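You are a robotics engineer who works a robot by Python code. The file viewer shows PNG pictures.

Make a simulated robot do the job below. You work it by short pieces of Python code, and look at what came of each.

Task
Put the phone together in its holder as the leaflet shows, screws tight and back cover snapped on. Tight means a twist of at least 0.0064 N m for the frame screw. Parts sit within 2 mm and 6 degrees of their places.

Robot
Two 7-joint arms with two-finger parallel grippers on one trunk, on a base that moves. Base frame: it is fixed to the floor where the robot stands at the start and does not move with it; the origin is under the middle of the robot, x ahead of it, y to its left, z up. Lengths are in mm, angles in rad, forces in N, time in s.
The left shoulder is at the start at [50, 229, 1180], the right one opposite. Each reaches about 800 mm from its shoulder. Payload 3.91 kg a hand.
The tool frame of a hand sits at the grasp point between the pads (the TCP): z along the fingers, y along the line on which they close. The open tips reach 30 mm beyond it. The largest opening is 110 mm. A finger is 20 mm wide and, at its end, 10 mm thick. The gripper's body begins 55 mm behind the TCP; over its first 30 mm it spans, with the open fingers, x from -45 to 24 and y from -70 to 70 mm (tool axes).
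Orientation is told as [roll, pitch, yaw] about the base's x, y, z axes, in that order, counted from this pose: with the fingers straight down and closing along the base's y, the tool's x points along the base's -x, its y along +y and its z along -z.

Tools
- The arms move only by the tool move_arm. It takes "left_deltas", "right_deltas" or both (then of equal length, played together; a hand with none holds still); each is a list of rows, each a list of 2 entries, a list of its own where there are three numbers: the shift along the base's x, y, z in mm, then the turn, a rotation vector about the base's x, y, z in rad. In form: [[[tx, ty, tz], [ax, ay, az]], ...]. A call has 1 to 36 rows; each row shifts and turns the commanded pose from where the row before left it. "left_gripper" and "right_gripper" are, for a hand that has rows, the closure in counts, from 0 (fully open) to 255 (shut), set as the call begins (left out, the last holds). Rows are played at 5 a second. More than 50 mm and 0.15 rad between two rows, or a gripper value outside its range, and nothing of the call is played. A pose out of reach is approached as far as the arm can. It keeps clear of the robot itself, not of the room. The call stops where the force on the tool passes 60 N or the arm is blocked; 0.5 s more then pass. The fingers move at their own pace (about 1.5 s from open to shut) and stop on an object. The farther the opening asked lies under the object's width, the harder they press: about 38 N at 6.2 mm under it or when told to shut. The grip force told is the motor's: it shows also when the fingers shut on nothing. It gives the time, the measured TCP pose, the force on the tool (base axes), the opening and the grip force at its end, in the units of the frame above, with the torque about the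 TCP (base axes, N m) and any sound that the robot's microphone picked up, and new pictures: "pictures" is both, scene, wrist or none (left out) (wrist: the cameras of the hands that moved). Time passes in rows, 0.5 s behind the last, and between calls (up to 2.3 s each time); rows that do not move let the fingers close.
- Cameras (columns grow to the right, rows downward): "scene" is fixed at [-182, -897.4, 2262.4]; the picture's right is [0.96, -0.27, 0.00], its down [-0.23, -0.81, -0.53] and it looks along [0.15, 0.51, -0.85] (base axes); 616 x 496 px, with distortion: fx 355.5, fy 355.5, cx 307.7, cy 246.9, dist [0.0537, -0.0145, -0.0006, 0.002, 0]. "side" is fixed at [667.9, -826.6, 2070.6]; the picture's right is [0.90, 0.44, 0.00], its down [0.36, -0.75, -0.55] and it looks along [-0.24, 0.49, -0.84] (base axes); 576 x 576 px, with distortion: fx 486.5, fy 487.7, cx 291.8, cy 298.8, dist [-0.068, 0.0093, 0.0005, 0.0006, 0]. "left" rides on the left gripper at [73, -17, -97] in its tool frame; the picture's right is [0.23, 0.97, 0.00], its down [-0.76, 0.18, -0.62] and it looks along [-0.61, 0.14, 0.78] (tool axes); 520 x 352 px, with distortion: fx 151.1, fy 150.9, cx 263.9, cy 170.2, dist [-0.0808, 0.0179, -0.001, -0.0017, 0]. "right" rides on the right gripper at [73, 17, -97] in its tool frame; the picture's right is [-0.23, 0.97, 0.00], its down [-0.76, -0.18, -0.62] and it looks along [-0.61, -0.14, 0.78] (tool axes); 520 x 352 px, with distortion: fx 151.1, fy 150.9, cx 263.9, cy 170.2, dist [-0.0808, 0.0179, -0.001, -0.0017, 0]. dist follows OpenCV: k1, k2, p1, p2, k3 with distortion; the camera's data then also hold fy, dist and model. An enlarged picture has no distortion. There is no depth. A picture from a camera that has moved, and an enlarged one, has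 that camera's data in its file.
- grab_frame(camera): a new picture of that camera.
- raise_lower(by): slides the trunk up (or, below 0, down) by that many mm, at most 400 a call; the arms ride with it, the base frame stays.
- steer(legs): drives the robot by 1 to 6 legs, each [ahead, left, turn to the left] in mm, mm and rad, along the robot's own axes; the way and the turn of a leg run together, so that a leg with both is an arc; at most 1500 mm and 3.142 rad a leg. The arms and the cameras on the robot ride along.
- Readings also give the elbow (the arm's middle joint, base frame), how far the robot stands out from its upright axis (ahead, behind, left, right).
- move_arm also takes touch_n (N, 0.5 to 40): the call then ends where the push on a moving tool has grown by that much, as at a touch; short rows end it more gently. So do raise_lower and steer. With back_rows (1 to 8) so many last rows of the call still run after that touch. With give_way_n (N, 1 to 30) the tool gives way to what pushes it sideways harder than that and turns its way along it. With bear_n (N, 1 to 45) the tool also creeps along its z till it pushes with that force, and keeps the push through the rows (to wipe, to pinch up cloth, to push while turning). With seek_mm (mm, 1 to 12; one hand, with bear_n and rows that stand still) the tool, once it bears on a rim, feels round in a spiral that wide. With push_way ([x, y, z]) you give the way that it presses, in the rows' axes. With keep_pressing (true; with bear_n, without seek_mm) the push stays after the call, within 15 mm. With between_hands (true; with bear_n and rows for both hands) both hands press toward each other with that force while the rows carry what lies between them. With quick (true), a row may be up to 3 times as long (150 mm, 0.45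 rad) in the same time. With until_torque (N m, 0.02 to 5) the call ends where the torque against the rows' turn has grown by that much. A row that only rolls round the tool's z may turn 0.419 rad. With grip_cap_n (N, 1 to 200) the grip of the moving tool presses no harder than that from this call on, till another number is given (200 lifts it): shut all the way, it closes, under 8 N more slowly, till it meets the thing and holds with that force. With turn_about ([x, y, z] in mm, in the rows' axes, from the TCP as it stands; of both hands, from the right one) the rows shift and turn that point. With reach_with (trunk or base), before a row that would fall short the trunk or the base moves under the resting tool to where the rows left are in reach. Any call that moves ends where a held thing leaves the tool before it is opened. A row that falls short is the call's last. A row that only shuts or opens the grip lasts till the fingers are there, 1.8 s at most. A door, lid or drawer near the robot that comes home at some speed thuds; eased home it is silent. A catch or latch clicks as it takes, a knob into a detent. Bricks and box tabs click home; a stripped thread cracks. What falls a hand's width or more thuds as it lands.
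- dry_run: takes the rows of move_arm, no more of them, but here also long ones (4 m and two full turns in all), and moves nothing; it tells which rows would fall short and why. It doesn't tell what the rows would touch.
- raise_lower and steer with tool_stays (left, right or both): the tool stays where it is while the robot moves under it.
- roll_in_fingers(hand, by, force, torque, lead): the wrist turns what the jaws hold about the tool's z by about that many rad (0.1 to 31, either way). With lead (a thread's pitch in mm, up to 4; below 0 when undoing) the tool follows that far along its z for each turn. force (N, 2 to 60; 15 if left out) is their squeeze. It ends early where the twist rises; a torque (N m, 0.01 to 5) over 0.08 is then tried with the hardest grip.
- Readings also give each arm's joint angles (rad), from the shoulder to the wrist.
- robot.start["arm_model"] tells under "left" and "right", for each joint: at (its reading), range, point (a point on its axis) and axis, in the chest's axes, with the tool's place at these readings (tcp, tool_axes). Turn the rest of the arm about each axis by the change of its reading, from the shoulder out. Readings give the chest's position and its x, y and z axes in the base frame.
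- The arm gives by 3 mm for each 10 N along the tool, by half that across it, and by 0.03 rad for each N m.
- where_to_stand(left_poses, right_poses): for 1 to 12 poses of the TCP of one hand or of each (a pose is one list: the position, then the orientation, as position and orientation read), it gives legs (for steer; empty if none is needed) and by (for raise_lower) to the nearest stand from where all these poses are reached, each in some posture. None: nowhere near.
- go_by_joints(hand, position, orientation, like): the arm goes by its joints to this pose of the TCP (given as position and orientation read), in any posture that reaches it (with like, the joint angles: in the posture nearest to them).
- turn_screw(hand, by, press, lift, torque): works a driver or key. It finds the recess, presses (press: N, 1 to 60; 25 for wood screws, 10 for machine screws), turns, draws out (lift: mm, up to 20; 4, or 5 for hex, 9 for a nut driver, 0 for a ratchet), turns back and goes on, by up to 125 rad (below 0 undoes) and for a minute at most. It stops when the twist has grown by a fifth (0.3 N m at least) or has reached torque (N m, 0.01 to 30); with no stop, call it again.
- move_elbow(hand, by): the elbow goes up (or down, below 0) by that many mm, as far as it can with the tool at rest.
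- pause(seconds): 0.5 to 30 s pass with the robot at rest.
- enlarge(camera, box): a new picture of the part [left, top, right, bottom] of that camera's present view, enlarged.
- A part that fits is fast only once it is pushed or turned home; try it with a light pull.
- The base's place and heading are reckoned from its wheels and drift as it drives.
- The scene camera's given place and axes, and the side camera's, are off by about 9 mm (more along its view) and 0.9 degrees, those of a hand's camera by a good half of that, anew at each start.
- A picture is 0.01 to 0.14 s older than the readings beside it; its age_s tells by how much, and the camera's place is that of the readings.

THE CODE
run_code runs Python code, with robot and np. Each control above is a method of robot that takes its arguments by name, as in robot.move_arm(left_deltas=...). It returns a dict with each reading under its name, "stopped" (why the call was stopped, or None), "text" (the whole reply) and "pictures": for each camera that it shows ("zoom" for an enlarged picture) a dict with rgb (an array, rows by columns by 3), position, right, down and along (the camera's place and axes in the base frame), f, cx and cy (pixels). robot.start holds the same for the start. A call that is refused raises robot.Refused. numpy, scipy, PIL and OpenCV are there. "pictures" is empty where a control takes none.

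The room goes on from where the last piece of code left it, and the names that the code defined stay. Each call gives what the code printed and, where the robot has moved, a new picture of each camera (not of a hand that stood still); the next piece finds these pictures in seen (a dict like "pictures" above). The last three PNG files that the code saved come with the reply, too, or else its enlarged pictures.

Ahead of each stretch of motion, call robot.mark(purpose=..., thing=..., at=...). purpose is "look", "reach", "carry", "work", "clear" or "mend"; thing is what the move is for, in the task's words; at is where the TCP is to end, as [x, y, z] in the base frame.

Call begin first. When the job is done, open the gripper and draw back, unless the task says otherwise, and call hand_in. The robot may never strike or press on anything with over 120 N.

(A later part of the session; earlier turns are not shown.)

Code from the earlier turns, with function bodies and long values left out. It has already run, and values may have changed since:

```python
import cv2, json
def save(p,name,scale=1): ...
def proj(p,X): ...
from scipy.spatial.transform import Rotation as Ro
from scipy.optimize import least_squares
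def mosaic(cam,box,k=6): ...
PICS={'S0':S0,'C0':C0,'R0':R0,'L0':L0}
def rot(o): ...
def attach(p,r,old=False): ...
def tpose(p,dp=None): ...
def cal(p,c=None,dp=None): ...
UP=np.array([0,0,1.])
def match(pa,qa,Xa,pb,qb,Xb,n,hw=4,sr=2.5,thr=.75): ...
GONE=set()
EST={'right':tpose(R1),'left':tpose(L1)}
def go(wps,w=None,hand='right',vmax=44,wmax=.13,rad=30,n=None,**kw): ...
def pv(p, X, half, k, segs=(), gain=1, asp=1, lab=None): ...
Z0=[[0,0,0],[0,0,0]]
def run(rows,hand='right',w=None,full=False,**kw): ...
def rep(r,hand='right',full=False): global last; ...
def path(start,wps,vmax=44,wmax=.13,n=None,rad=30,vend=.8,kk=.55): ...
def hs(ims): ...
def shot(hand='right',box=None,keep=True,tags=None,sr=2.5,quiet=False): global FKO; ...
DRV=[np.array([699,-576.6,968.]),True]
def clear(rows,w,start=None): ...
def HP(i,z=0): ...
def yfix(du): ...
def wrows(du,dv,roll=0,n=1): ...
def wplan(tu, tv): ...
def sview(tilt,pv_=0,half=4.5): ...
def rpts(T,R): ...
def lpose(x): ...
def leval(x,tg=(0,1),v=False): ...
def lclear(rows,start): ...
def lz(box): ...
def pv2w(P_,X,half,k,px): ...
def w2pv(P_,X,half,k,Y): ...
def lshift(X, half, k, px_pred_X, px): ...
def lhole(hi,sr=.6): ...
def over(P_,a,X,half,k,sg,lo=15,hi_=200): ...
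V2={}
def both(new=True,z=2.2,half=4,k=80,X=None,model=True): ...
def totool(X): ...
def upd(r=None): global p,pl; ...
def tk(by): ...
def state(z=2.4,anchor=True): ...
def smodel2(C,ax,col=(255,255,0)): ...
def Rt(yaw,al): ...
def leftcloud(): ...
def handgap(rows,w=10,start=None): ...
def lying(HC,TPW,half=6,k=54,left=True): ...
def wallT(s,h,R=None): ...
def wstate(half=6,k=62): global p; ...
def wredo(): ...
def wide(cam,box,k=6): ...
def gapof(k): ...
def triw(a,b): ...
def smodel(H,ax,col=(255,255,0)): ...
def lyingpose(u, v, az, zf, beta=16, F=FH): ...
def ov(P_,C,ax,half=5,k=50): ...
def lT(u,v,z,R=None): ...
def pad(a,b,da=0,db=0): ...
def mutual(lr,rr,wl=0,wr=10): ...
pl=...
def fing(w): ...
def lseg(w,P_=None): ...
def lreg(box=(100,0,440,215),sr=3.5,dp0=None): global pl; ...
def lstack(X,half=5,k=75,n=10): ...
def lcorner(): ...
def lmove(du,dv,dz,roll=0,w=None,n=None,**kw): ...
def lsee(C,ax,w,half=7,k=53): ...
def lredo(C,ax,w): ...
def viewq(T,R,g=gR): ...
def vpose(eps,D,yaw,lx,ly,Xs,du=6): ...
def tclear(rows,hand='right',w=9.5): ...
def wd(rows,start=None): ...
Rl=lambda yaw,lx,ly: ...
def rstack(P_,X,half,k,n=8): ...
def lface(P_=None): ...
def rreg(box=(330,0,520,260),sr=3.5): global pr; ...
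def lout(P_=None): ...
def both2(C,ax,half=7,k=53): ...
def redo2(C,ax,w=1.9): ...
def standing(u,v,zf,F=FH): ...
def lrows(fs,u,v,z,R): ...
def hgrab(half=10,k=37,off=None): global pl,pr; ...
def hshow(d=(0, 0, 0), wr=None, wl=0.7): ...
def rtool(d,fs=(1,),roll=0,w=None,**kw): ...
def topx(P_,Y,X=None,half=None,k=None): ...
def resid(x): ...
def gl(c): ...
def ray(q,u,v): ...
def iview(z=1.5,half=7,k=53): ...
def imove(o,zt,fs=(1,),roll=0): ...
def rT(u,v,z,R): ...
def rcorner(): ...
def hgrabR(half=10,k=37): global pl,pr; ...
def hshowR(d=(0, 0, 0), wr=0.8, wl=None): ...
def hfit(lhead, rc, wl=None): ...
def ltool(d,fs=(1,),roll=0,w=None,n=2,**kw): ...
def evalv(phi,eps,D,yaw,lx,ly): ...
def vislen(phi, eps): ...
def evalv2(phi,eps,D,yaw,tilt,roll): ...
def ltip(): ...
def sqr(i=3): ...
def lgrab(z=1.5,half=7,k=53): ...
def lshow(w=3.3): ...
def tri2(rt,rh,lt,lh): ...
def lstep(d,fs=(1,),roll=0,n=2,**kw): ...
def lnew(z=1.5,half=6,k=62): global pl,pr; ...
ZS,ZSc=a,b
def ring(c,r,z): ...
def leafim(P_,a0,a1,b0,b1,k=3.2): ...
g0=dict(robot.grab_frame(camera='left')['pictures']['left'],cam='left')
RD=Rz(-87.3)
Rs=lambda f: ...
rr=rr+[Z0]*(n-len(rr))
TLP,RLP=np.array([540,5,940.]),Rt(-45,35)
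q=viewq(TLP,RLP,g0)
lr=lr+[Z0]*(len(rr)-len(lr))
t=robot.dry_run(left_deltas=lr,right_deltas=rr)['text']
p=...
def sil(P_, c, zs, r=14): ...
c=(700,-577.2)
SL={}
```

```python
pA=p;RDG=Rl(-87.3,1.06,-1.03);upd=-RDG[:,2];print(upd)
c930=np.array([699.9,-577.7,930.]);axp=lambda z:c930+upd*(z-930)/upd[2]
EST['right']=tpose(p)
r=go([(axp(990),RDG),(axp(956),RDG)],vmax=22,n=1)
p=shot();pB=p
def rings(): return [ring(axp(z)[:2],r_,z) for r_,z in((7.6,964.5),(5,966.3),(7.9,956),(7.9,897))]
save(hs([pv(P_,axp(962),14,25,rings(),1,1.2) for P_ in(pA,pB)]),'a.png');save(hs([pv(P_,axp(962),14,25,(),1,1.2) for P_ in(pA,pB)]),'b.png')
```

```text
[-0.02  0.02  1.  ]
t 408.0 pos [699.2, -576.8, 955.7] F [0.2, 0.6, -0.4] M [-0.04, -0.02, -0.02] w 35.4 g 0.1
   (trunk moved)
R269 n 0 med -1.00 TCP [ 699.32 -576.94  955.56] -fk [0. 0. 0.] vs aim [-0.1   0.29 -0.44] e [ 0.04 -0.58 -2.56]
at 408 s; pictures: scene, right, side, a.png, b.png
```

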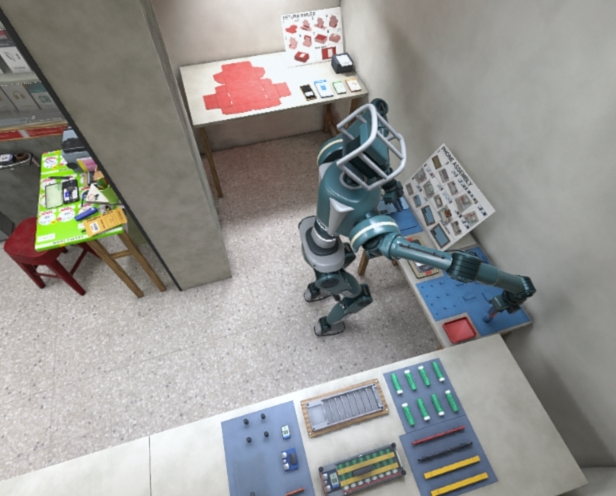

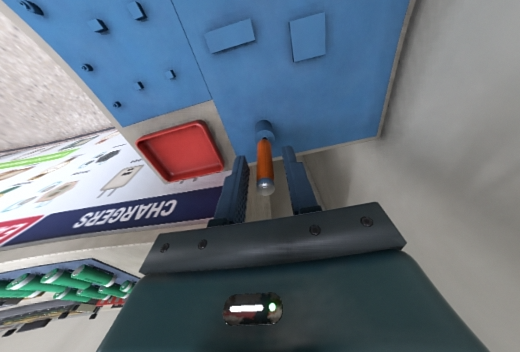

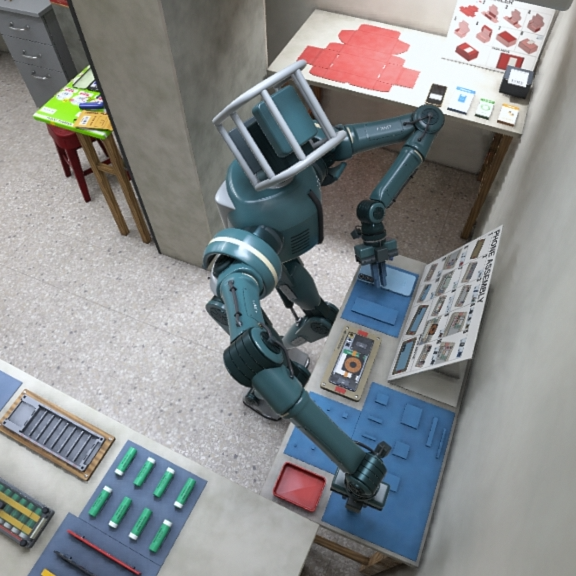

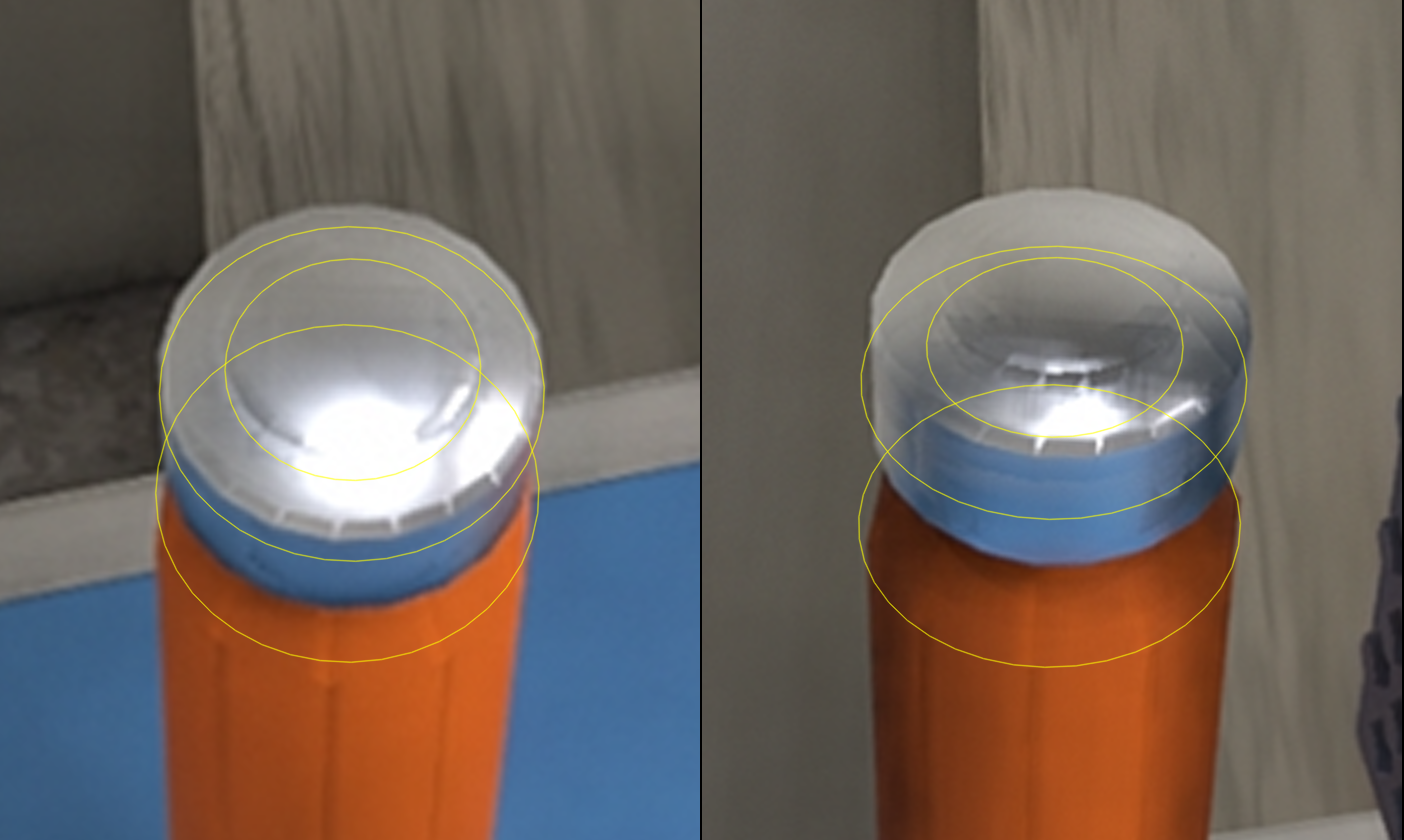

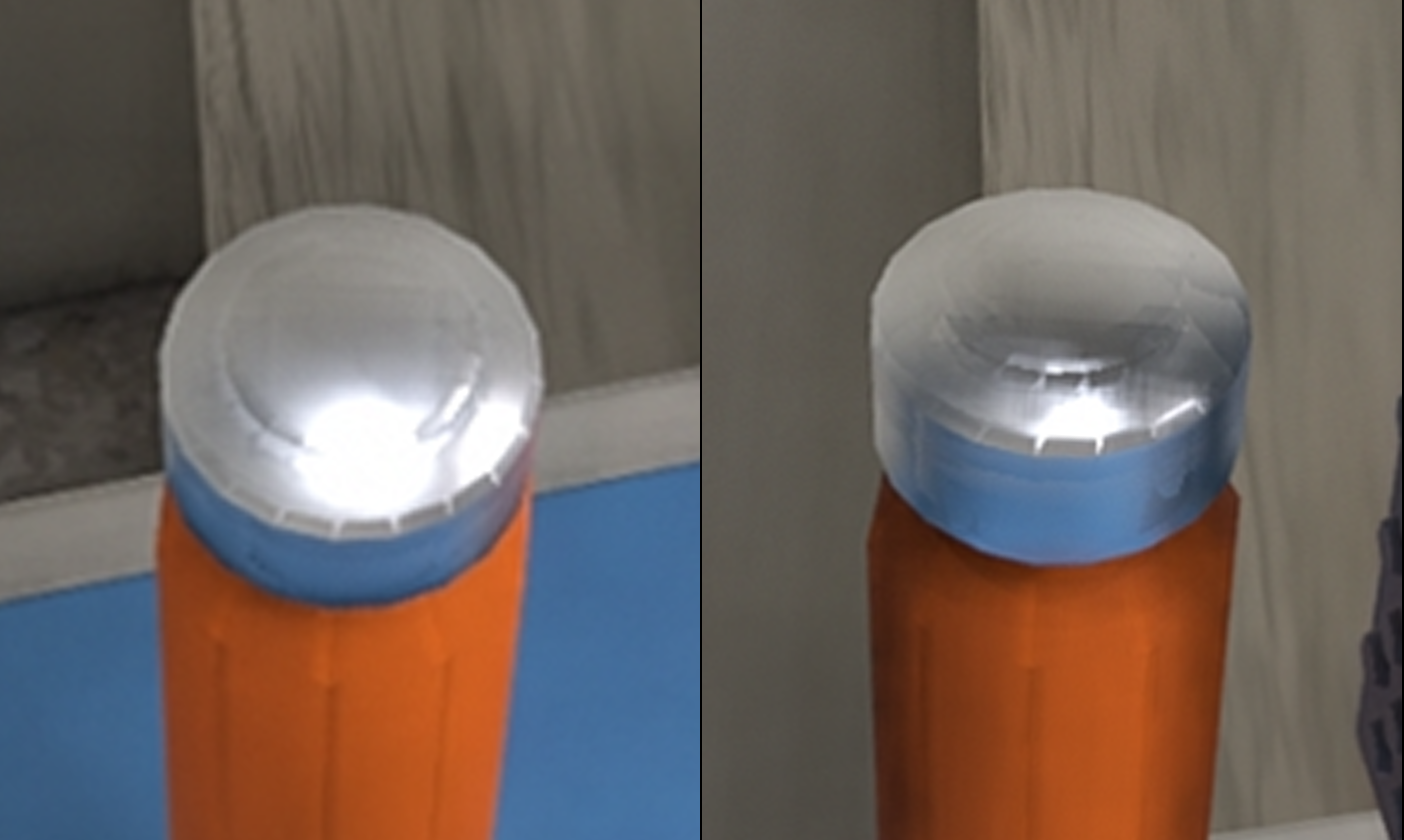

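```python
def ortho(P_,x0,x1,y0,y1,z,k):
    xs=np.arange(x0,x1,1/k);ys=np.arange(y1,y0,-1/k);G=np.stack(np.broadcast_arrays(xs[None,:],ys[:,None],z),-1)
    uv=proj(cal(P_),G.reshape(-1,3)).reshape(len(ys),len(xs),2).astype(np.float32);return cv2.remap(P_['rgb'],uv[...,0],uv[...,1],cv2.INTER_CUBIC)
save(hs([ortho(P_,480,880,-670,-390,842.2,1.85) for P_ in(pA,pB)]),'a.png')
```

```text
at 408 s; pictures: a.png
```

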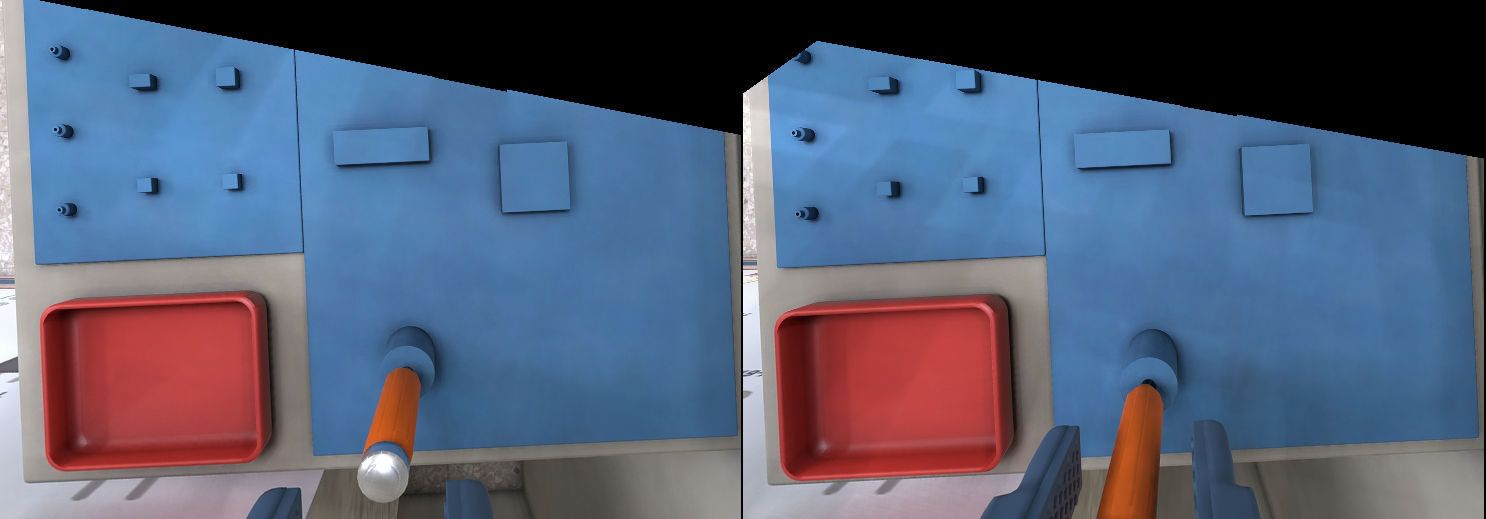

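```python
qA,qB=cal(pA),cal(pB);Zu=np.array([0,0,1.])
fe=[((35,263),842.2,0),((303,252),842.2,0),((313,455),842.2,0),((738,436),842.2,0)]+[(x,846,1) for x in((333,131),(428,127),(336,165),(429,161))]+[(x,846,2) for x in((499,144),(567,141),(503,212),(570,209))]+[(x,849,3) for x in((147,185),(232,181))]
ob=[]
for (a,b),z,gi in fe:
    X0=np.array([480+a/1.85,-390-b/1.85,842.2]);uvA=proj(qA,X0)[0];d=X0-qA['position'];X=qA['position']+d*(z-qA['position'][2])/d[2]
    m=match(pA,qA,X,pB,qB,X,Zu,sr=4,thr=.6)
    if m: ob.append((d,z,gi,m[0]));print(gi,np.round(m[0]-proj(qB,X)[0],1),round(m[1],2))
def f(x):
    q=cal(pB,None,x[:6]);e=[]
    for d,z,gi,uv in ob:
        zz=z+(x[5+gi] if gi else 0);e.append(proj(q,qA['position']+d*(zz-qA['position'][2])/d[2])[0]-uv)
    e=np.ravel(e);return np.r_[e/np.sqrt(np.sqrt(1+(e/.7)**2))/.7,x[:6]/np.array([1.5,1.5,1.5,.006,.006,.006]),x[6:]/3]
s=least_squares(f,np.zeros(9),x_scale=[1,1,1,.005,.005,.005,1,1,1]);print(s.x[:3],np.degrees(s.x[3:6]),s.x[6:],np.round(s.fun[:2*len(ob)],1))
def pxray(P_,Xc,half,k,asp,px):
    q=cal(P_);d=Xc-q['position'];d=d/np.linalg.norm(d);a=np.cross(d,UP);a/=np.linalg.norm(a);b=np.cross(d,a)
    Y=Xc+(px[0]-int(2*half*k)/2)/k*a+(px[1]-int(2*half*k*asp)/2)/k*b;return proj(q,Y)[0]
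uA=pxray(pA,axp(962),14,25,1.2,(351.5,372.5));uB=pxray(pB,axp(962),14,25,1.2,(359,322))
for dp in(np.zeros(6),s.x[:6]):
    q2=cal(pB,None,dp);t=least_squares(lambda X:np.r_[proj(qA,X)[0]-uA,proj(q2,X)[0]-uB],axp(965));T_,R_=tpose(pB,dp)
    print('cap',t.x,t.fun,'in tool',R_.T@(t.x-T_),'r',383/50*np.linalg.norm(t.x-qA['position'])/np.linalg.norm(axp(962)-qA['position']),380/50*np.linalg.norm(t.x-q2['position'])/np.linalg.norm(axp(962)-qB['position']))
```

```text
0 [4.2 8.7] 0.97
0 [0.3 8.4] 0.97
0 [-4.8  3.9] 0.95
1 [-0.9 15. ] 0.91
1 [-2.7 15.7] 0.99
1 [-2.5 13.4] 0.99
2 [-4.6 14.4] 0.96
2 [-3.7 11.2] 0.98
3 [ 3.3 11.4] 0.98
3 [ 1.8 11.7] 0.98
[0.5  1.51 0.24] [ 0.02  0.13 -0.13] [1.5  1.17 0.25] [-0.3 -0.3 -0.3  0.5  0.   0.   0.6 -0.1 -0.2 -0.2 -0.1 -0.1  0.1  0.3 -0.1 -0.5  0.2  0.2  0.1  0.3]
cap [ 699.34 -575.07  969.4 ] [-1.52  0.21  1.09 -0.16] in tool [  1.61   0.44 -13.87] r 7.328467689790676 7.192091826094298
cap [ 699.31 -576.64  966.64] [-0.13  0.01  0.09 -0.01] in tool [ -1.38  -0.33 -10.82] r 7.469639909544253 7.457112463038905
at 408 s; pictures: none, as the robot has not moved
```

```python
CAPW=t.x.copy();HZ=s.x[6:].copy()
def regA(P_):
    q0=cal(P_,None,np.zeros(6));ob=[]
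    for (a,b),z,gi in fe:
        X0=np.array([480+a/1.85,-390-b/1.85,842.2]);d=X0-qA['position'];X=qA['position']+d*(z+(HZ[gi-1] if gi else 0)-qA['position'][2])/d[2]
        m=match(pA,qA,X,P_,q0,X,Zu,sr=4,thr=.6)
        if m: ob.append((X,m[0]))
    XX=np.array([o[0] for o in ob]);uv=np.array([o[1] for o in ob])
    def f(x): e=(proj(cal(P_,None,x),XX)-uv).ravel();return np.r_[e/np.sqrt(np.sqrt(1+(e/.7)**2))/.7,x/np.array([1.5,1.5,1.5,.006,.006,.006])]
    s=least_squares(f,np.zeros(6),x_scale=[1,1,1,.005,.005,.005]);P_['dp']=s.x;print(len(ob),'marks, dp',s.x[:3],np.degrees(s.x[3:]),'res',np.abs(s.fun[:-6]).max().round(1))
    T_,R_=tpose(P_);print('cap in tool',R_.T@(CAPW-T_),'axis',R_.T@upd);return R_.T@(CAPW-T_)
r=rtool([-1.38,-.33,18],(.15,.3,.3,.17,.08))
p=shot();cp=regA(p)
T_,R_=tpose(p);sg=[ring(CAPW[:2],7.47,CAPW[2]),ring((CAPW-upd*69.6)[:2],7.9,897)]
save(hs([pv(p,CAPW-upd*20,32,11,(),1,1.2),pv(p,CAPW-upd*20,32,11,sg,1,1.2)]),'a.png')
```

```text
t 409.3 pos [700.3, -578.5, 936.1] F [-0.4, 0.6, 0.3] M [0.0, 0.02, -0.02] w 35.4 g 0.0
   (trunk moved)
R270 n 0 med -1.00 TCP [ 700.28 -578.23  936.35] -fk [0. 0. 0.] vs aim [ 0.91  0.28 -1.38] e [ 0.84 -0.15 -3.8 ]
8 marks, dp [ 0.12  0.41 -0.04] [ 0.    0.1  -0.09] res 0.6
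cap in tool [  0.64  -0.38 -30.36] axis [-0.  0. -1.]
at 409 s; pictures: scene, right, side, a.png
```

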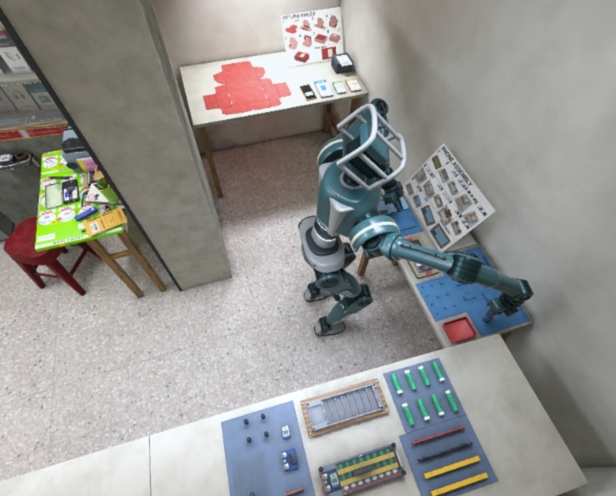

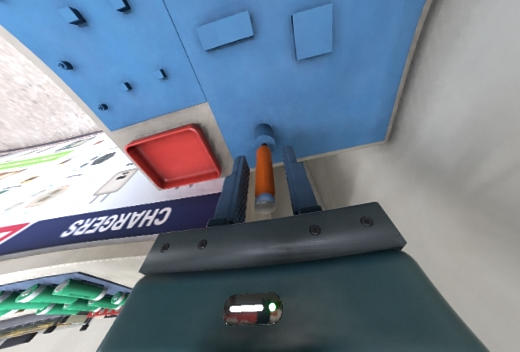

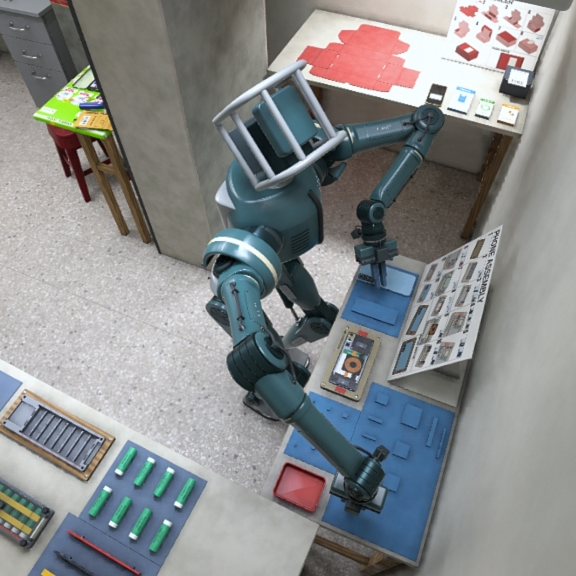

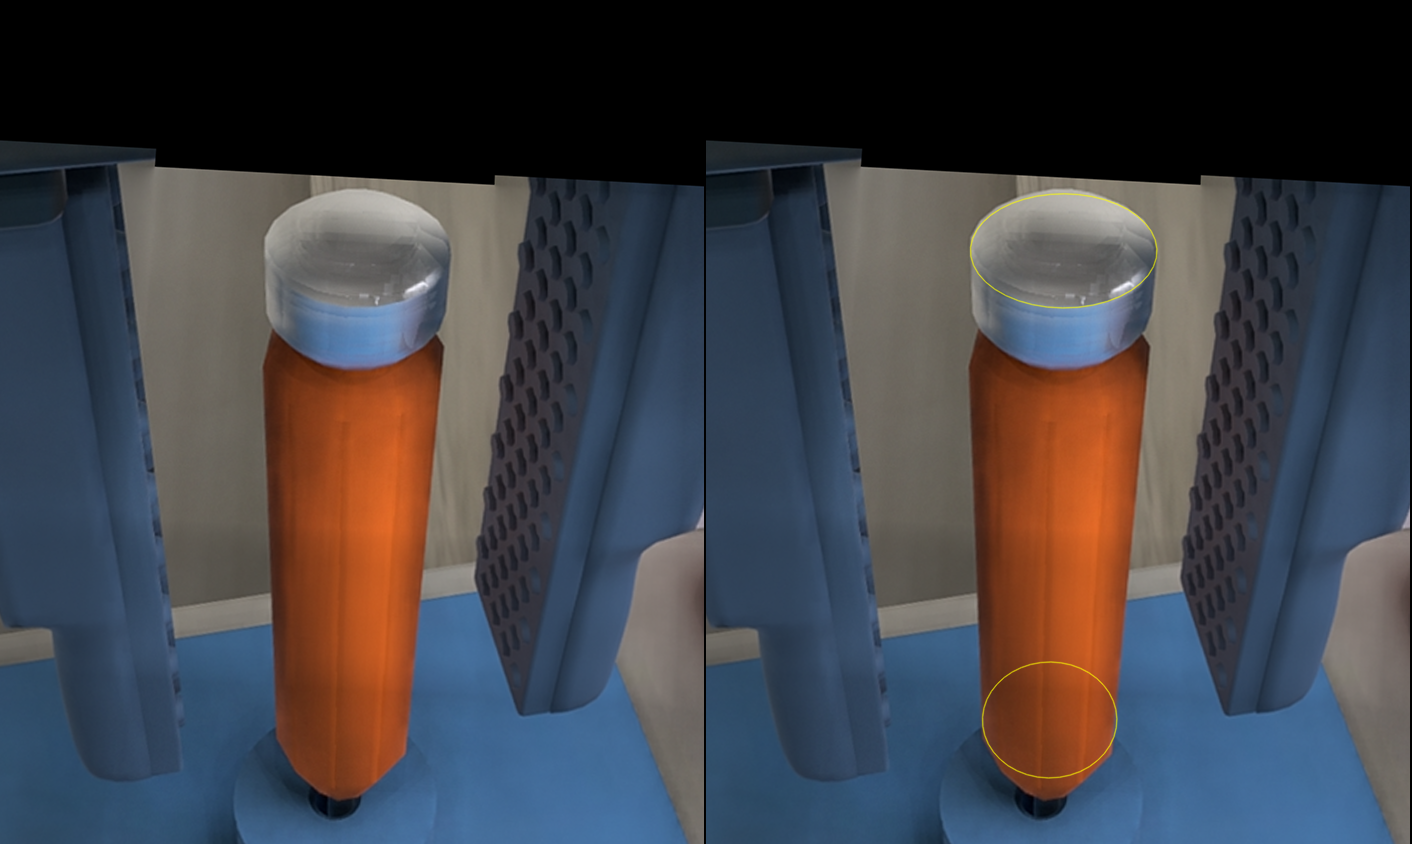

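```python
EST['right']=(np.array(last['right_position']),rot(last['right_orientation']))
r=run([Z0]*4,right_gripper=255,grip_cap_n=200);print(r['right_mean force'],r['right_moment'])
p=shot();cp=regA(p);pG=p;TDG=tpose(p);LG=dict(last)
T_,R_=tpose(p);sg=[ring(CAPW[:2],7.47,CAPW[2]),ring((CAPW-upd*69.6)[:2],7.9,897)]
save(hs([pv(p,CAPW-upd*35,32,11,(),1,1.2),pv(p,CAPW-upd*35,32,11,sg,1,1.2)]),'a.png')
```

```text
t 410.7 pos [700.2, -578.4, 936.0] F [-0.25, -0.17, -0.2] M [0.0, 0.01, 0.01] w 14.7 g 38.6
[-0.25, -0.17, -0.2] [0.0, 0.01, 0.01]
   (trunk moved)
R271 n 0 med -1.00 TCP [ 700.17 -578.19  936.26] -fk [0. 0. 0.] vs aim [-0.13  0.31  0.16] e [ 0.72 -0.11 -3.89]
9 marks, dp [ 0.17  0.48 -0.03] [-0.01  0.07 -0.09] res 0.6
cap in tool [  0.51  -0.34 -30.44] axis [-0.  0. -1.]
at 411 s; pictures: scene, right, side, a.png
```

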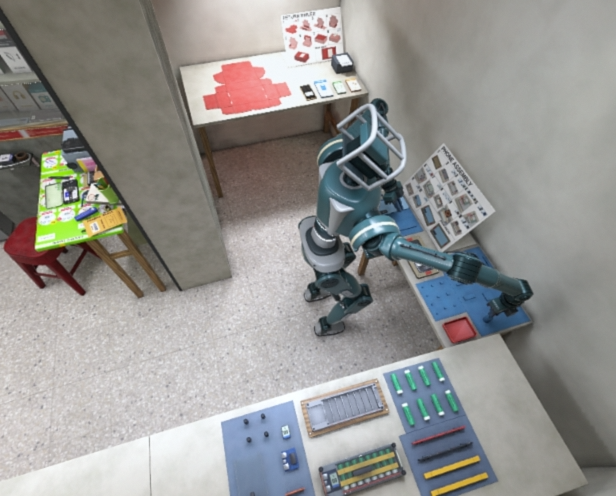

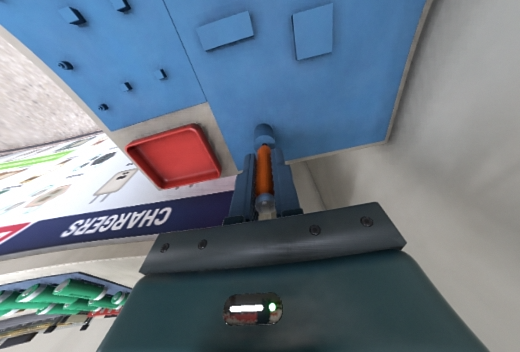

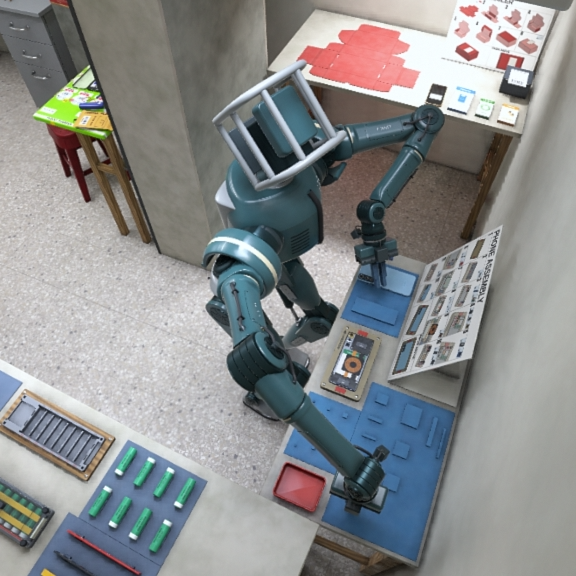

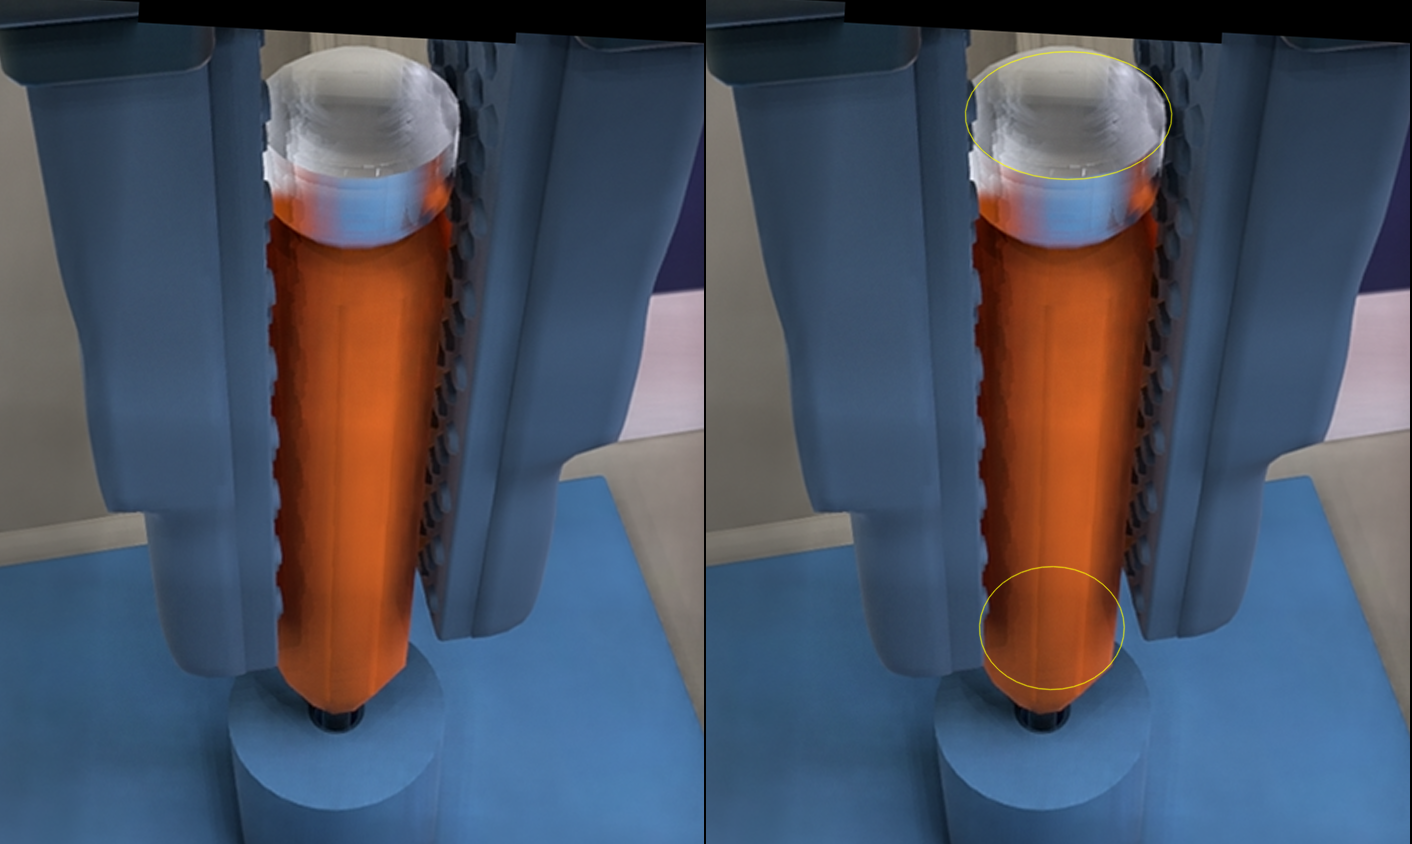

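```python
DRV[1]=False;GONE.add('drv')
EST['right']=(np.array(last['right_position']),rot(last['right_orientation']));T0_=EST['right'][0]
TS0=HP(0,2.4)+[0,0,94+14]
rr=path(EST['right'],[(T0_+upd*50,None),(T0_+upd*72+[-8,25,0],None),(TS0+[8,-50,16],RD),(TS0,RD)],vmax=40,wmax=.1,rad=14,n=1)
# gentle start while the shaft is in the stand
pre=[[(upd*d).tolist(),[0,0,0]] for d in(3,7,11,13,14)]
rr=pre+path((T0_+upd*48,EST['right'][1]),[(T0_+upd*66+[-6,20,0],None),(TS0+[8,-50,16],RD),(TS0,RD)],vmax=42,wmax=.1,rad=14,n=1)[0:]
print(len(rr),np.round([np.linalg.norm(x[0]) for x in rr]));wd(rr);clear(rr,15)
t=robot.dry_run(right_deltas=rr)['text'];print(t)
if 'every row is in reach' in t:
    robot.mark(purpose='carry',thing='screwdriver',at=TS0.tolist())
    r=run(rr);print(last['right_joint angles'],last['right_elbow'],last["right joints allow a turn about the tool's z of"])
    p=shot();lreg(box=(100,80,250,190))
    T_,R_=tpose(p);X=T_+R_@[0,0,92];V2.update(X=X,half=18,k=20);V2['ra']=rstack(p,X,18,20,4);V2['la']=lstack(X,18,20,6)
    sg=[(np.array([T_+R_@[.5,0,60],T_+R_@[.5,0,94]]),(255,0,255))]+smodel2(HP(0,1.7),[0,0,-1.])[:2]
    save(np.vstack([over(p,V2['ra'],X,18,20,sg,5,230),over(pl,V2['la'],X,18,20,sg,5,230)]),'a.png')
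```

```text
22 [ 3.  7. 11. 13. 14.  8. 16. 28. 42. 42. 42. 42. 42. 42. 42. 42. 33. 15.  7.  3.  1.  0.]
wrist distance [519. 519. 517. 516. 516. 511. 501. 480. 452. 425. 401. 380. 363. 350. 341. 337. 341. 343. 345. 346. 346. 346.]
22 rows; clearance {'leaflet': (92.5, 14), 'wall': (133.3, 0), 'driver': (999.0, 0), 'table': (63.4, 0)}
right hand would fall short: row 19, 21 (row 19: joint 1, 2 at its end (1 is at the shoulder); short by 7.0 mm and 0.0 rad; another posture of the arm reaches the last pose; with reach_with the robot looks for a place from which the rows are in reach)
at 411 s; pictures: scene, side
```

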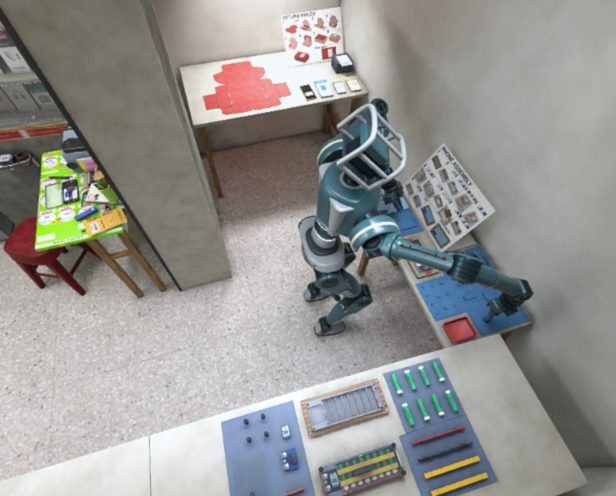

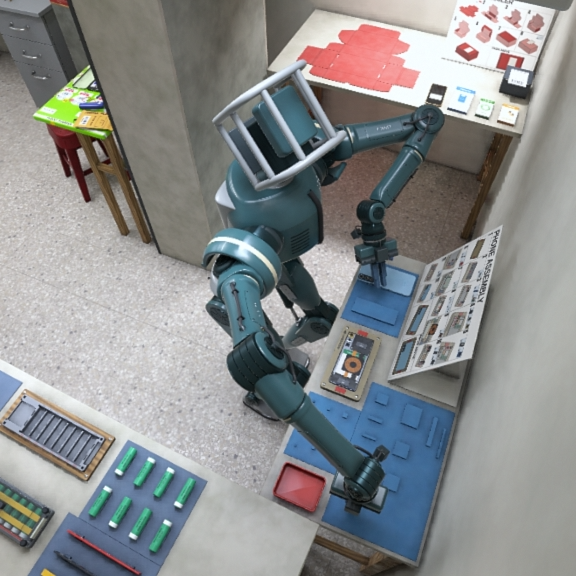

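```python
AM=robot.start['arm_model']
def fk7(qv,hand='right',ch=None):
    m=AM[hand];R=np.eye(3);t=np.zeros(3);pts=[]
    for i in range(7):
        a=np.array(m['axis'][i]);c=np.array(m['point'][i]);pts.append(R@c+t);Ri=Ro.from_rotvec(a/np.linalg.norm(a)*(qv[i]-m['at'][i])).as_matrix();t=t+R@(c-Ri@c);R=R@Ri
    cp=np.array(last['chest position']) if ch is None else ch;CA=np.array(last['chest axes']).T
    return cp+CA@(R@np.array(m['tcp'])+t),CA@R@np.array(m['tool_axes']).T,cp+np.array(pts)@CA.T
qv=np.array(last['right_joint angles']);T,R,pts=fk7(qv);print(qv,T,last['right_position'],pts[3],last['right_elbow']);RG=np.array(AM['right']['range']);print(RG.T)
def ik7(T,R,q0,ez=None,hand='right',ch=None):
    def f(qv):
        T_,R_,pts=fk7(qv,hand,ch);return np.r_[T_-T,200*Ro.from_matrix(R_@R.T).as_rotvec(),[] if ez is None else [(pts[3][2]-ez)*.3],.2*(qv-q0)]
    s=least_squares(f,q0);return s.x,np.linalg.norm(s.fun[:6])
for nm,T in[('lift',T0_+upd*62)]+[(i,HP(i,2.4)+[0,0,100]) for i in range(4)]:
    q0=qv.copy() if nm=='lift' else np.array([0.709,1.103,-0.984,2.323,-1.986,1.681,-0.52]);print(nm)
    for ez in((1280,1230,1180,1130,1080) if nm=='lift' else (1080,1130,1180,1230,1280)):
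        q0,e=ik7(T,RD,q0,ez);print('  ',ez,np.round(q0,2),round(e,1),'margin',np.round(np.minimum(q0-RG[:,0],RG[:,1]-q0)[:6].min(),2),fk7(q0)[2][3].round())
```

```text
[-0.89  2.3   0.1   1.26 -0.73  0.94 -1.8 ] [ 699.45 -579.4   937.34] [700.2, -578.4, 936.0] [ 445.62 -515.36 1284.12] [443.6, -514.2, 1281.8]
[[-1.15 -0.4  -2.57  0.03 -2.86 -2.01 -3.  ]
 [ 2.97  2.57  2.57  2.51  2.86  2.01  3.  ]]
lift
   1280 [-0.81  2.18  0.34  1.25 -0.97  1.22 -1.7 ] 0.0 margin 0.35 [ 416. -538. 1280.]
   1230 [-1.03  2.01  0.82  1.25 -1.28  1.41 -1.61] 0.0 margin 0.12 [ 402. -562. 1230.]
   1180 [-1.46  1.93  1.48  1.25 -1.54  1.6  -1.58] 0.0 margin -0.31 [ 399. -570. 1180.]
   1130 [-1.93  1.98  2.17  1.25 -1.79  1.78 -1.59] 0.0 margin -0.78 [ 404. -565. 1130.]
   1080 [-2.21  2.13  2.71  1.25 -2.1   1.97 -1.67] 0.0 margin -1.06 [ 420. -545. 1080.]
0
   1080 [ 1.22  0.57 -1.23  2.07 -1.77  1.84 -0.19] 0.0 margin 0.17 [ 527. -437. 1080.]
   1130 [ 1.42  0.61 -1.45  2.07 -1.66  1.66 -0.16] 0.0 margin 0.35 [ 533. -447. 1130.]
   1180 [ 1.62  0.61 -1.67  2.07 -1.57  1.49 -0.15] 0.0 margin 0.44 [ 535. -448. 1180.]
   1230 [ 1.83  0.58 -1.9   2.07 -1.47  1.31 -0.16] 0.0 margin 0.44 [ 533. -439. 1230.]
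   1280 [ 2.02  0.5  -2.11  2.07 -1.35  1.13 -0.2 ] 0.0 margin 0.44 [ 527. -419. 1280.]
1
   1080 [ 1.16  0.75 -1.19  2.28 -1.74  1.83 -0.16] 0.0 margin 0.17 [ 493. -485. 1080.]
   1130 [ 1.39  0.8  -1.43  2.28 -1.66  1.66 -0.14] 0.0 margin 0.23 [ 498. -494. 1130.]
   1180 [ 1.63  0.8  -1.69  2.28 -1.58  1.49 -0.13] 0.0 margin 0.23 [ 501. -494. 1180.]
   1230 [ 1.87  0.76 -1.94  2.28 -1.51  1.31 -0.13] 0.0 margin 0.23 [ 500. -486. 1230.]
   1280 [ 2.08  0.68 -2.16  2.28 -1.43  1.13 -0.15] 0.0 margin 0.23 [ 497. -467. 1280.]
2
   1080 [ 1.03  0.97 -0.98  2.15 -1.75  1.83 -0.54] 0.0 margin 0.17 [ 438. -533. 1080.]
   1130 [ 1.32  1.04 -1.33  2.15 -1.66  1.66 -0.52] 0.0 margin 0.35 [ 440. -544. 1130.]
   1180 [ 1.66  1.05 -1.72  2.15 -1.57  1.49 -0.51] 0.0 margin 0.36 [ 442. -546. 1180.]
   1230 [ 1.97  0.99 -2.08  2.15 -1.48  1.31 -0.52] 0.0 margin 0.36 [ 444. -537. 1230.]
   1280 [ 2.21  0.88 -2.38  2.15 -1.38  1.13 -0.55] 0.0 margin 0.18 [ 446. -517. 1280.]
3
   1080 [ 0.91  1.08 -0.9   2.38 -1.72  1.83 -0.43] 0.0 margin 0.13 [ 406. -553. 1080.]
   1130 [ 1.26  1.16 -1.29  2.38 -1.66  1.66 -0.41] 0.0 margin 0.13 [ 408. -563. 1130.]
   1180 [ 1.68  1.17 -1.75  2.38 -1.59  1.49 -0.4 ] 0.0 margin 0.13 [ 410. -564. 1180.]
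   1230 [ 2.06  1.1  -2.16  2.38 -1.53  1.31 -0.4 ] 0.0 margin 0.13 [ 413. -556. 1230.]
   1280 [ 2.32  0.98 -2.47  2.38 -1.46  1.13 -0.41] 0.0 margin 0.1 [ 416. -538. 1280.]
at 411 s; pictures: none, as the robot has not moved
```

```python
qa,_=ik7(T0_+upd*62,RDG,qv);qb,_=ik7(HP(2,2.4)+[0,0,150],RD,np.array([1.03,.97,-.98,2.15,-1.75,1.83,-.54]),1110)
for f in np.linspace(0,1,9):
    T,R,pts=fk7(qa+(qb-qa)*f);print(round(f,2),T.round(),(T+R[:,2]*94).round(),'tilt',np.degrees(np.arccos(-R[2,2])).round(),pts[3].round())
for via in([(600,-500,1000)],[(560,-500,1000)],[(520,-470,1000)],[(490,-450,1000)],[(470,-430,1000)],[(500,-520,1000),(490,-380,1000)],[(450,-500,1000),(480,-370,990)]):
    rows=pre+path((T0_+upd*48,EST['right'][1]),[(T0_+upd*64+[-20,8,0],None)]+[(np.array(v,float),RD) for v in via]+[(np.array([570,-200,985.]),RD),(np.array([587,-90,975.]),RD)],vmax=42,wmax=.1,rad=40)
    print(via,len(rows),robot.dry_run(right_deltas=rows)['text'][:170])
```

```text
0.0 [ 699. -577.  998.] [ 701. -579.  904.] tilt 1.0 [ 429. -511. 1313.]
0.12 [ 632. -609. 1003.] [ 629. -605.  909.] tilt 3.0 [ 370. -546. 1308.]
0.25 [ 579. -606.  985.] [ 571. -592.  893.] tilt 10.0 [ 321. -572. 1281.]
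0.38 [ 550. -574.  959.] [ 537. -550.  869.] tilt 17.0 [ 291. -590. 1238.]
0.5 [ 543. -522.  939.] [ 526. -491.  852.] tilt 22.0 [ 285. -598. 1187.]
0.62 [ 552. -460.  934.] [ 531. -428.  848.] tilt 24.0 [ 304. -595. 1141.]
0.75 [ 568. -397.  946.] [ 546. -371.  859.] tilt 21.0 [ 343. -584. 1108.]
0.88 [ 583. -338.  975.] [ 568. -324.  883.] tilt 13.0 [ 395. -563. 1097.]
code410:3: RuntimeWarning: invalid value encountered in arccos
  T,R,pts=fk7(qa+(qb-qa)*f);print(round(f,2),T.round(),(T+R[:,2]*94).round(),'tilt',np.degrees(np.arccos(-R[2,2])).round(),pts[3].round())
1.0 [ 594. -287. 1015.] [ 594. -287.  921.] tilt nan [ 450. -534. 1110.]
[(600, -500, 1000)] 23 right hand would fall short: row 19, 20, 21, 22 (row 19: joint 1, 2 at its end (1 is at the shoulder); short by 39.0 mm and 0.0 rad; another posture of the arm reaches th
[(560, -500, 1000)] 24 right hand would fall short: row 19, 20, 21, 22, 24 (row 19: joint 1, 2 at its end (1 is at the shoulder); short by 9.0 mm and 0.0 rad; another posture of the arm reaches
[(520, -470, 1000)] 25 right hand would fall short: row 20, 21, 22, 23 (row 20: joint 1, 2 at its end (1 is at the shoulder); short by 25.0 mm and 0.0 rad; another posture of the arm reaches th
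[(490, -450, 1000)] 25 right hand would fall short: row 21, 22, 23, 24 (row 21: joint 1, 2 at its end (1 is at the shoulder); short by 40.0 mm and 0.0 rad; another posture of the arm reaches th
[(470, -430, 1000)] 26 right hand would fall short: row 21, 22, 23, 24 (row 21: joint 1, 2 at its end (1 is at the shoulder); short by 28.0 mm and 0.0 rad; another posture of the arm reaches th
[(500, -520, 1000), (490, -380, 1000)] 26 right hand would fall short: row 21, 22, 23, 24, 26 (row 21: joint 1, 2 at its end (1 is at the shoulder); short by 6.0 mm and 0.0 rad; another posture of the arm reaches
[(450, -500, 1000), (480, -370, 990)] 27 right hand would fall short: row 22, 23, 24, 25, 26 (row 22: joint 1, 2 at its end (1 is at the shoulder); short by 8.0 mm and 0.0 rad; another posture of the arm reaches
at 411 s; pictures: scene, side
```

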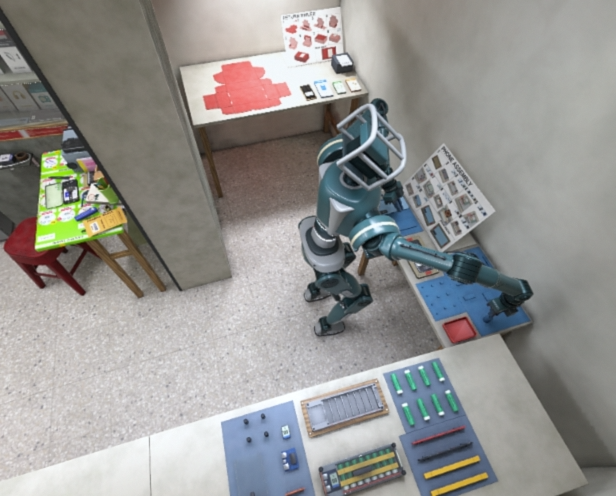

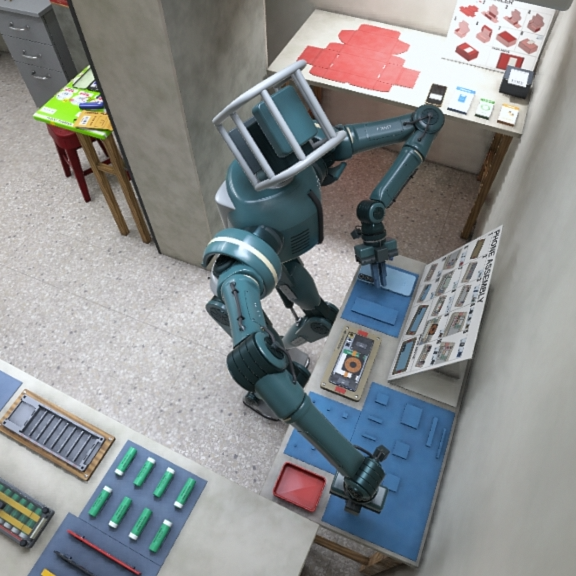

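```python
def jsim(qa,qb,n=21,full=False):
    o=[];Ta,Tb=fk7(qa)[0],fk7(qb)[0]
    for f in np.linspace(0,1,n):
        T,R,pts=fk7(qa+(qb-qa)*f);d=Tb-Ta;s=np.clip((T-Ta)@d/(d@d),0,1);o.append(np.r_[T,T+R[:,2]*94,np.degrees(np.arccos(min(1,-R[2,2]))),np.linalg.norm(T-Ta-s*d),pts[3]])
    o=np.array(o)
    if full: print(o.round())
    return 'tipmin %d sink %d dev %d tilt %d ymin %d'%(o[:,5].min(),min(Ta[2],Tb[2])-o[:,2].min(),o[:,7].max(),o[:,6].max(),o[:,1].min())
for Ta in([699,-577,1000],[699,-577,1050],[640,-500,1030],[560,-450,1030]):
    qa,_=ik7(np.array(Ta,float),RD,qv)
    for Tb in(HP(2,0)+[0,0,130],HP(0,0)+[0,0,130]):
        for ez in(1100,1170,1240):
            qb,e=ik7(Tb,RD,np.array([1.3,.9,-1.3,2.15,-1.66,1.66,-.4]),ez);print(Ta,np.round(qa,1),Tb.round(),ez,jsim(qa,qb))
```

```text
[699, -577, 1000] [-0.8  2.3  0.1  1.2 -0.7  1.1 -1.8] [ 594. -287.  992.] 1100 tipmin 833 sink 72 dev 156 tilt 23 ymin -614
[699, -577, 1000] [-0.8  2.3  0.1  1.2 -0.7  1.1 -1.8] [ 594. -287.  992.] 1170 tipmin 831 sink 74 dev 159 tilt 24 ymin -631
[699, -577, 1000] [-0.8  2.3  0.1  1.2 -0.7  1.1 -1.8] [ 594. -287.  992.] 1240 tipmin 822 sink 86 dev 165 tilt 28 ymin -646
[699, -577, 1000] [-0.8  2.3  0.1  1.2 -0.7  1.1 -1.8] [ 587. -152.  992.] 1100 tipmin 794 sink 119 dev 180 tilt 33 ymin -623
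[699, -577, 1000] [-0.8  2.3  0.1  1.2 -0.7  1.1 -1.8] [ 587. -152.  992.] 1170 tipmin 801 sink 112 dev 167 tilt 34 ymin -630
[699, -577, 1000] [-0.8  2.3  0.1  1.2 -0.7  1.1 -1.8] [ 587. -152.  992.] 1240 tipmin 804 sink 110 dev 158 tilt 38 ymin -637
[699, -577, 1050] [-0.7  2.3  0.1  1.2 -0.7  1.2 -1.8] [ 594. -287.  992.] 1100 tipmin 843 sink 61 dev 166 tilt 22 ymin -618
[699, -577, 1050] [-0.7  2.3  0.1  1.2 -0.7  1.2 -1.8] [ 594. -287.  992.] 1170 tipmin 842 sink 63 dev 171 tilt 23 ymin -634
[699, -577, 1050] [-0.7  2.3  0.1  1.2 -0.7  1.2 -1.8] [ 594. -287.  992.] 1240 tipmin 835 sink 74 dev 177 tilt 28 ymin -649
[699, -577, 1050] [-0.7  2.3  0.1  1.2 -0.7  1.2 -1.8] [ 587. -152.  992.] 1100 tipmin 806 sink 106 dev 193 tilt 33 ymin -626
[699, -577, 1050] [-0.7  2.3  0.1  1.2 -0.7  1.2 -1.8] [ 587. -152.  992.] 1170 tipmin 814 sink 99 dev 181 tilt 33 ymin -633
[699, -577, 1050] [-0.7  2.3  0.1  1.2 -0.7  1.2 -1.8] [ 587. -152.  992.] 1240 tipmin 819 sink 95 dev 172 tilt 37 ymin -640
[640, -500, 1030] [-0.4  2.4 -0.1  1.7 -0.7  1.  -1.6] [ 594. -287.  992.] 1100 tipmin 856 sink 47 dev 118 tilt 19 ymin -532
[640, -500, 1030] [-0.4  2.4 -0.1  1.7 -0.7  1.  -1.6] [ 594. -287.  992.] 1170 tipmin 856 sink 48 dev 120 tilt 22 ymin -547
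[640, -500, 1030] [-0.4  2.4 -0.1  1.7 -0.7  1.  -1.6] [ 594. -287.  992.] 1240 tipmin 854 sink 55 dev 121 tilt 29 ymin -558
[640, -500, 1030] [-0.4  2.4 -0.1  1.7 -0.7  1.  -1.6] [ 587. -152.  992.] 1100 tipmin 829 sink 80 dev 132 tilt 29 ymin -534
[640, -500, 1030] [-0.4  2.4 -0.1  1.7 -0.7  1.  -1.6] [ 587. -152.  992.] 1170 tipmin 840 sink 71 dev 119 tilt 32 ymin -540
[640, -500, 1030] [-0.4  2.4 -0.1  1.7 -0.7  1.  -1.6] [ 587. -152.  992.] 1240 tipmin 850 sink 65 dev 109 tilt 37 ymin -545
[560, -450, 1030] [-0.2  2.6 -0.3  2.1 -0.7  0.8 -1.5] [ 594. -287.  992.] 1100 tipmin 868 sink 33 dev 74 tilt 18 ymin -468
[560, -450, 1030] [-0.2  2.6 -0.3  2.1 -0.7  0.8 -1.5] [ 594. -287.  992.] 1170 tipmin 869 sink 35 dev 74 tilt 23 ymin -481
[560, -450, 1030] [-0.2  2.6 -0.3  2.1 -0.7  0.8 -1.5] [ 594. -287.  992.] 1240 tipmin 873 sink 38 dev 73 tilt 32 ymin -490
[560, -450, 1030] [-0.2  2.6 -0.3  2.1 -0.7  0.8 -1.5] [ 587. -152.  992.] 1100 tipmin 850 sink 57 dev 88 tilt 27 ymin -467
[560, -450, 1030] [-0.2  2.6 -0.3  2.1 -0.7  0.8 -1.5] [ 587. -152.  992.] 1170 tipmin 864 sink 48 dev 76 tilt 32 ymin -472
[560, -450, 1030] [-0.2  2.6 -0.3  2.1 -0.7  0.8 -1.5] [ 587. -152.  992.] 1240 tipmin 879 sink 39 dev 65 tilt 38 ymin -475
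at 411 s; pictures: none, as the robot has not moved
```

```python
TW=np.array([615,-470,1050.])
rr=pre+path((T0_+upd*48,EST['right'][1]),[(T0_+upd*80+[-10,12,0],None),(TW,RD)],vmax=36,wmax=.1,rad=22,vend=3)[1:]
d0=np.sum([x[0] for x in rr],0);rr[5][0]=(np.array(rr[5][0])+(TW-T0_-d0)).tolist()
print(len(rr),np.round([np.linalg.norm(x[0]) for x in rr]))
t=robot.dry_run(right_deltas=rr)['text'];print(t)
if 'every row is in reach' in t:
    robot.mark(purpose='carry',thing='screwdriver',at=(HP(2,8)+[0,0,94]).tolist())
    r=run(rr);print(last['right_joint angles'],last['right_elbow'])
    pW=attach(mosaic('right',[215,60,315,210],6),last);T_,R_=tpose(pW);X=T_+R_@[0,0,75]
    qs=cal(PICS['C0']);g=dict(robot.grab_frame(camera='scene')['pictures']['scene'],cam='scene');u,v=proj(cal(g),X)[0]
    zs=dict(robot.enlarge(camera='scene',box=[int(u-50),int(v-40),int(u+52),int(v+42)])['pictures']['zoom'],cam='scene')
    g=dict(robot.grab_frame(camera='side')['pictures']['side'],cam='side');u,v=proj(cal(g),X)[0]
    zd=dict(robot.enlarge(camera='side',box=[int(u-48),int(v-48),int(u+48),int(v+48)])['pictures']['zoom'],cam='side')
    sg=[(np.array([T_+R_@[.5,0,z]+[-4,0,0],T_+R_@[.5,0,z]+[4,0,0],T_+R_@[.5,0,z],T_+R_@[.5,0,z]+[0,4,0],T_+R_@[.5,0,z]+[0,-4,0]]),(255,0,255)) for z in(50,94)]
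    save(hs([pv(P_,X,25,10,sg,1.3,1.3) for P_ in(pW,zs,zd)]),'a.png')
```

```text
12 [ 3.  7. 11. 13. 14. 21. 23. 36. 36. 27. 12.  4.]
every row is in reach
t 413.5 pos [612.7, -471.4, 1051.4] F [-0.2, -0.3, 0.0] M [-0.03, 0.02, -0.02] w 14.7 g 38.0
[-0.25, 2.332, -0.051, 1.866, -0.899, 1.086, -1.407] [343.2, -512.4, 1368.5]
at 414 s; pictures: scene, right, side, a.png
```

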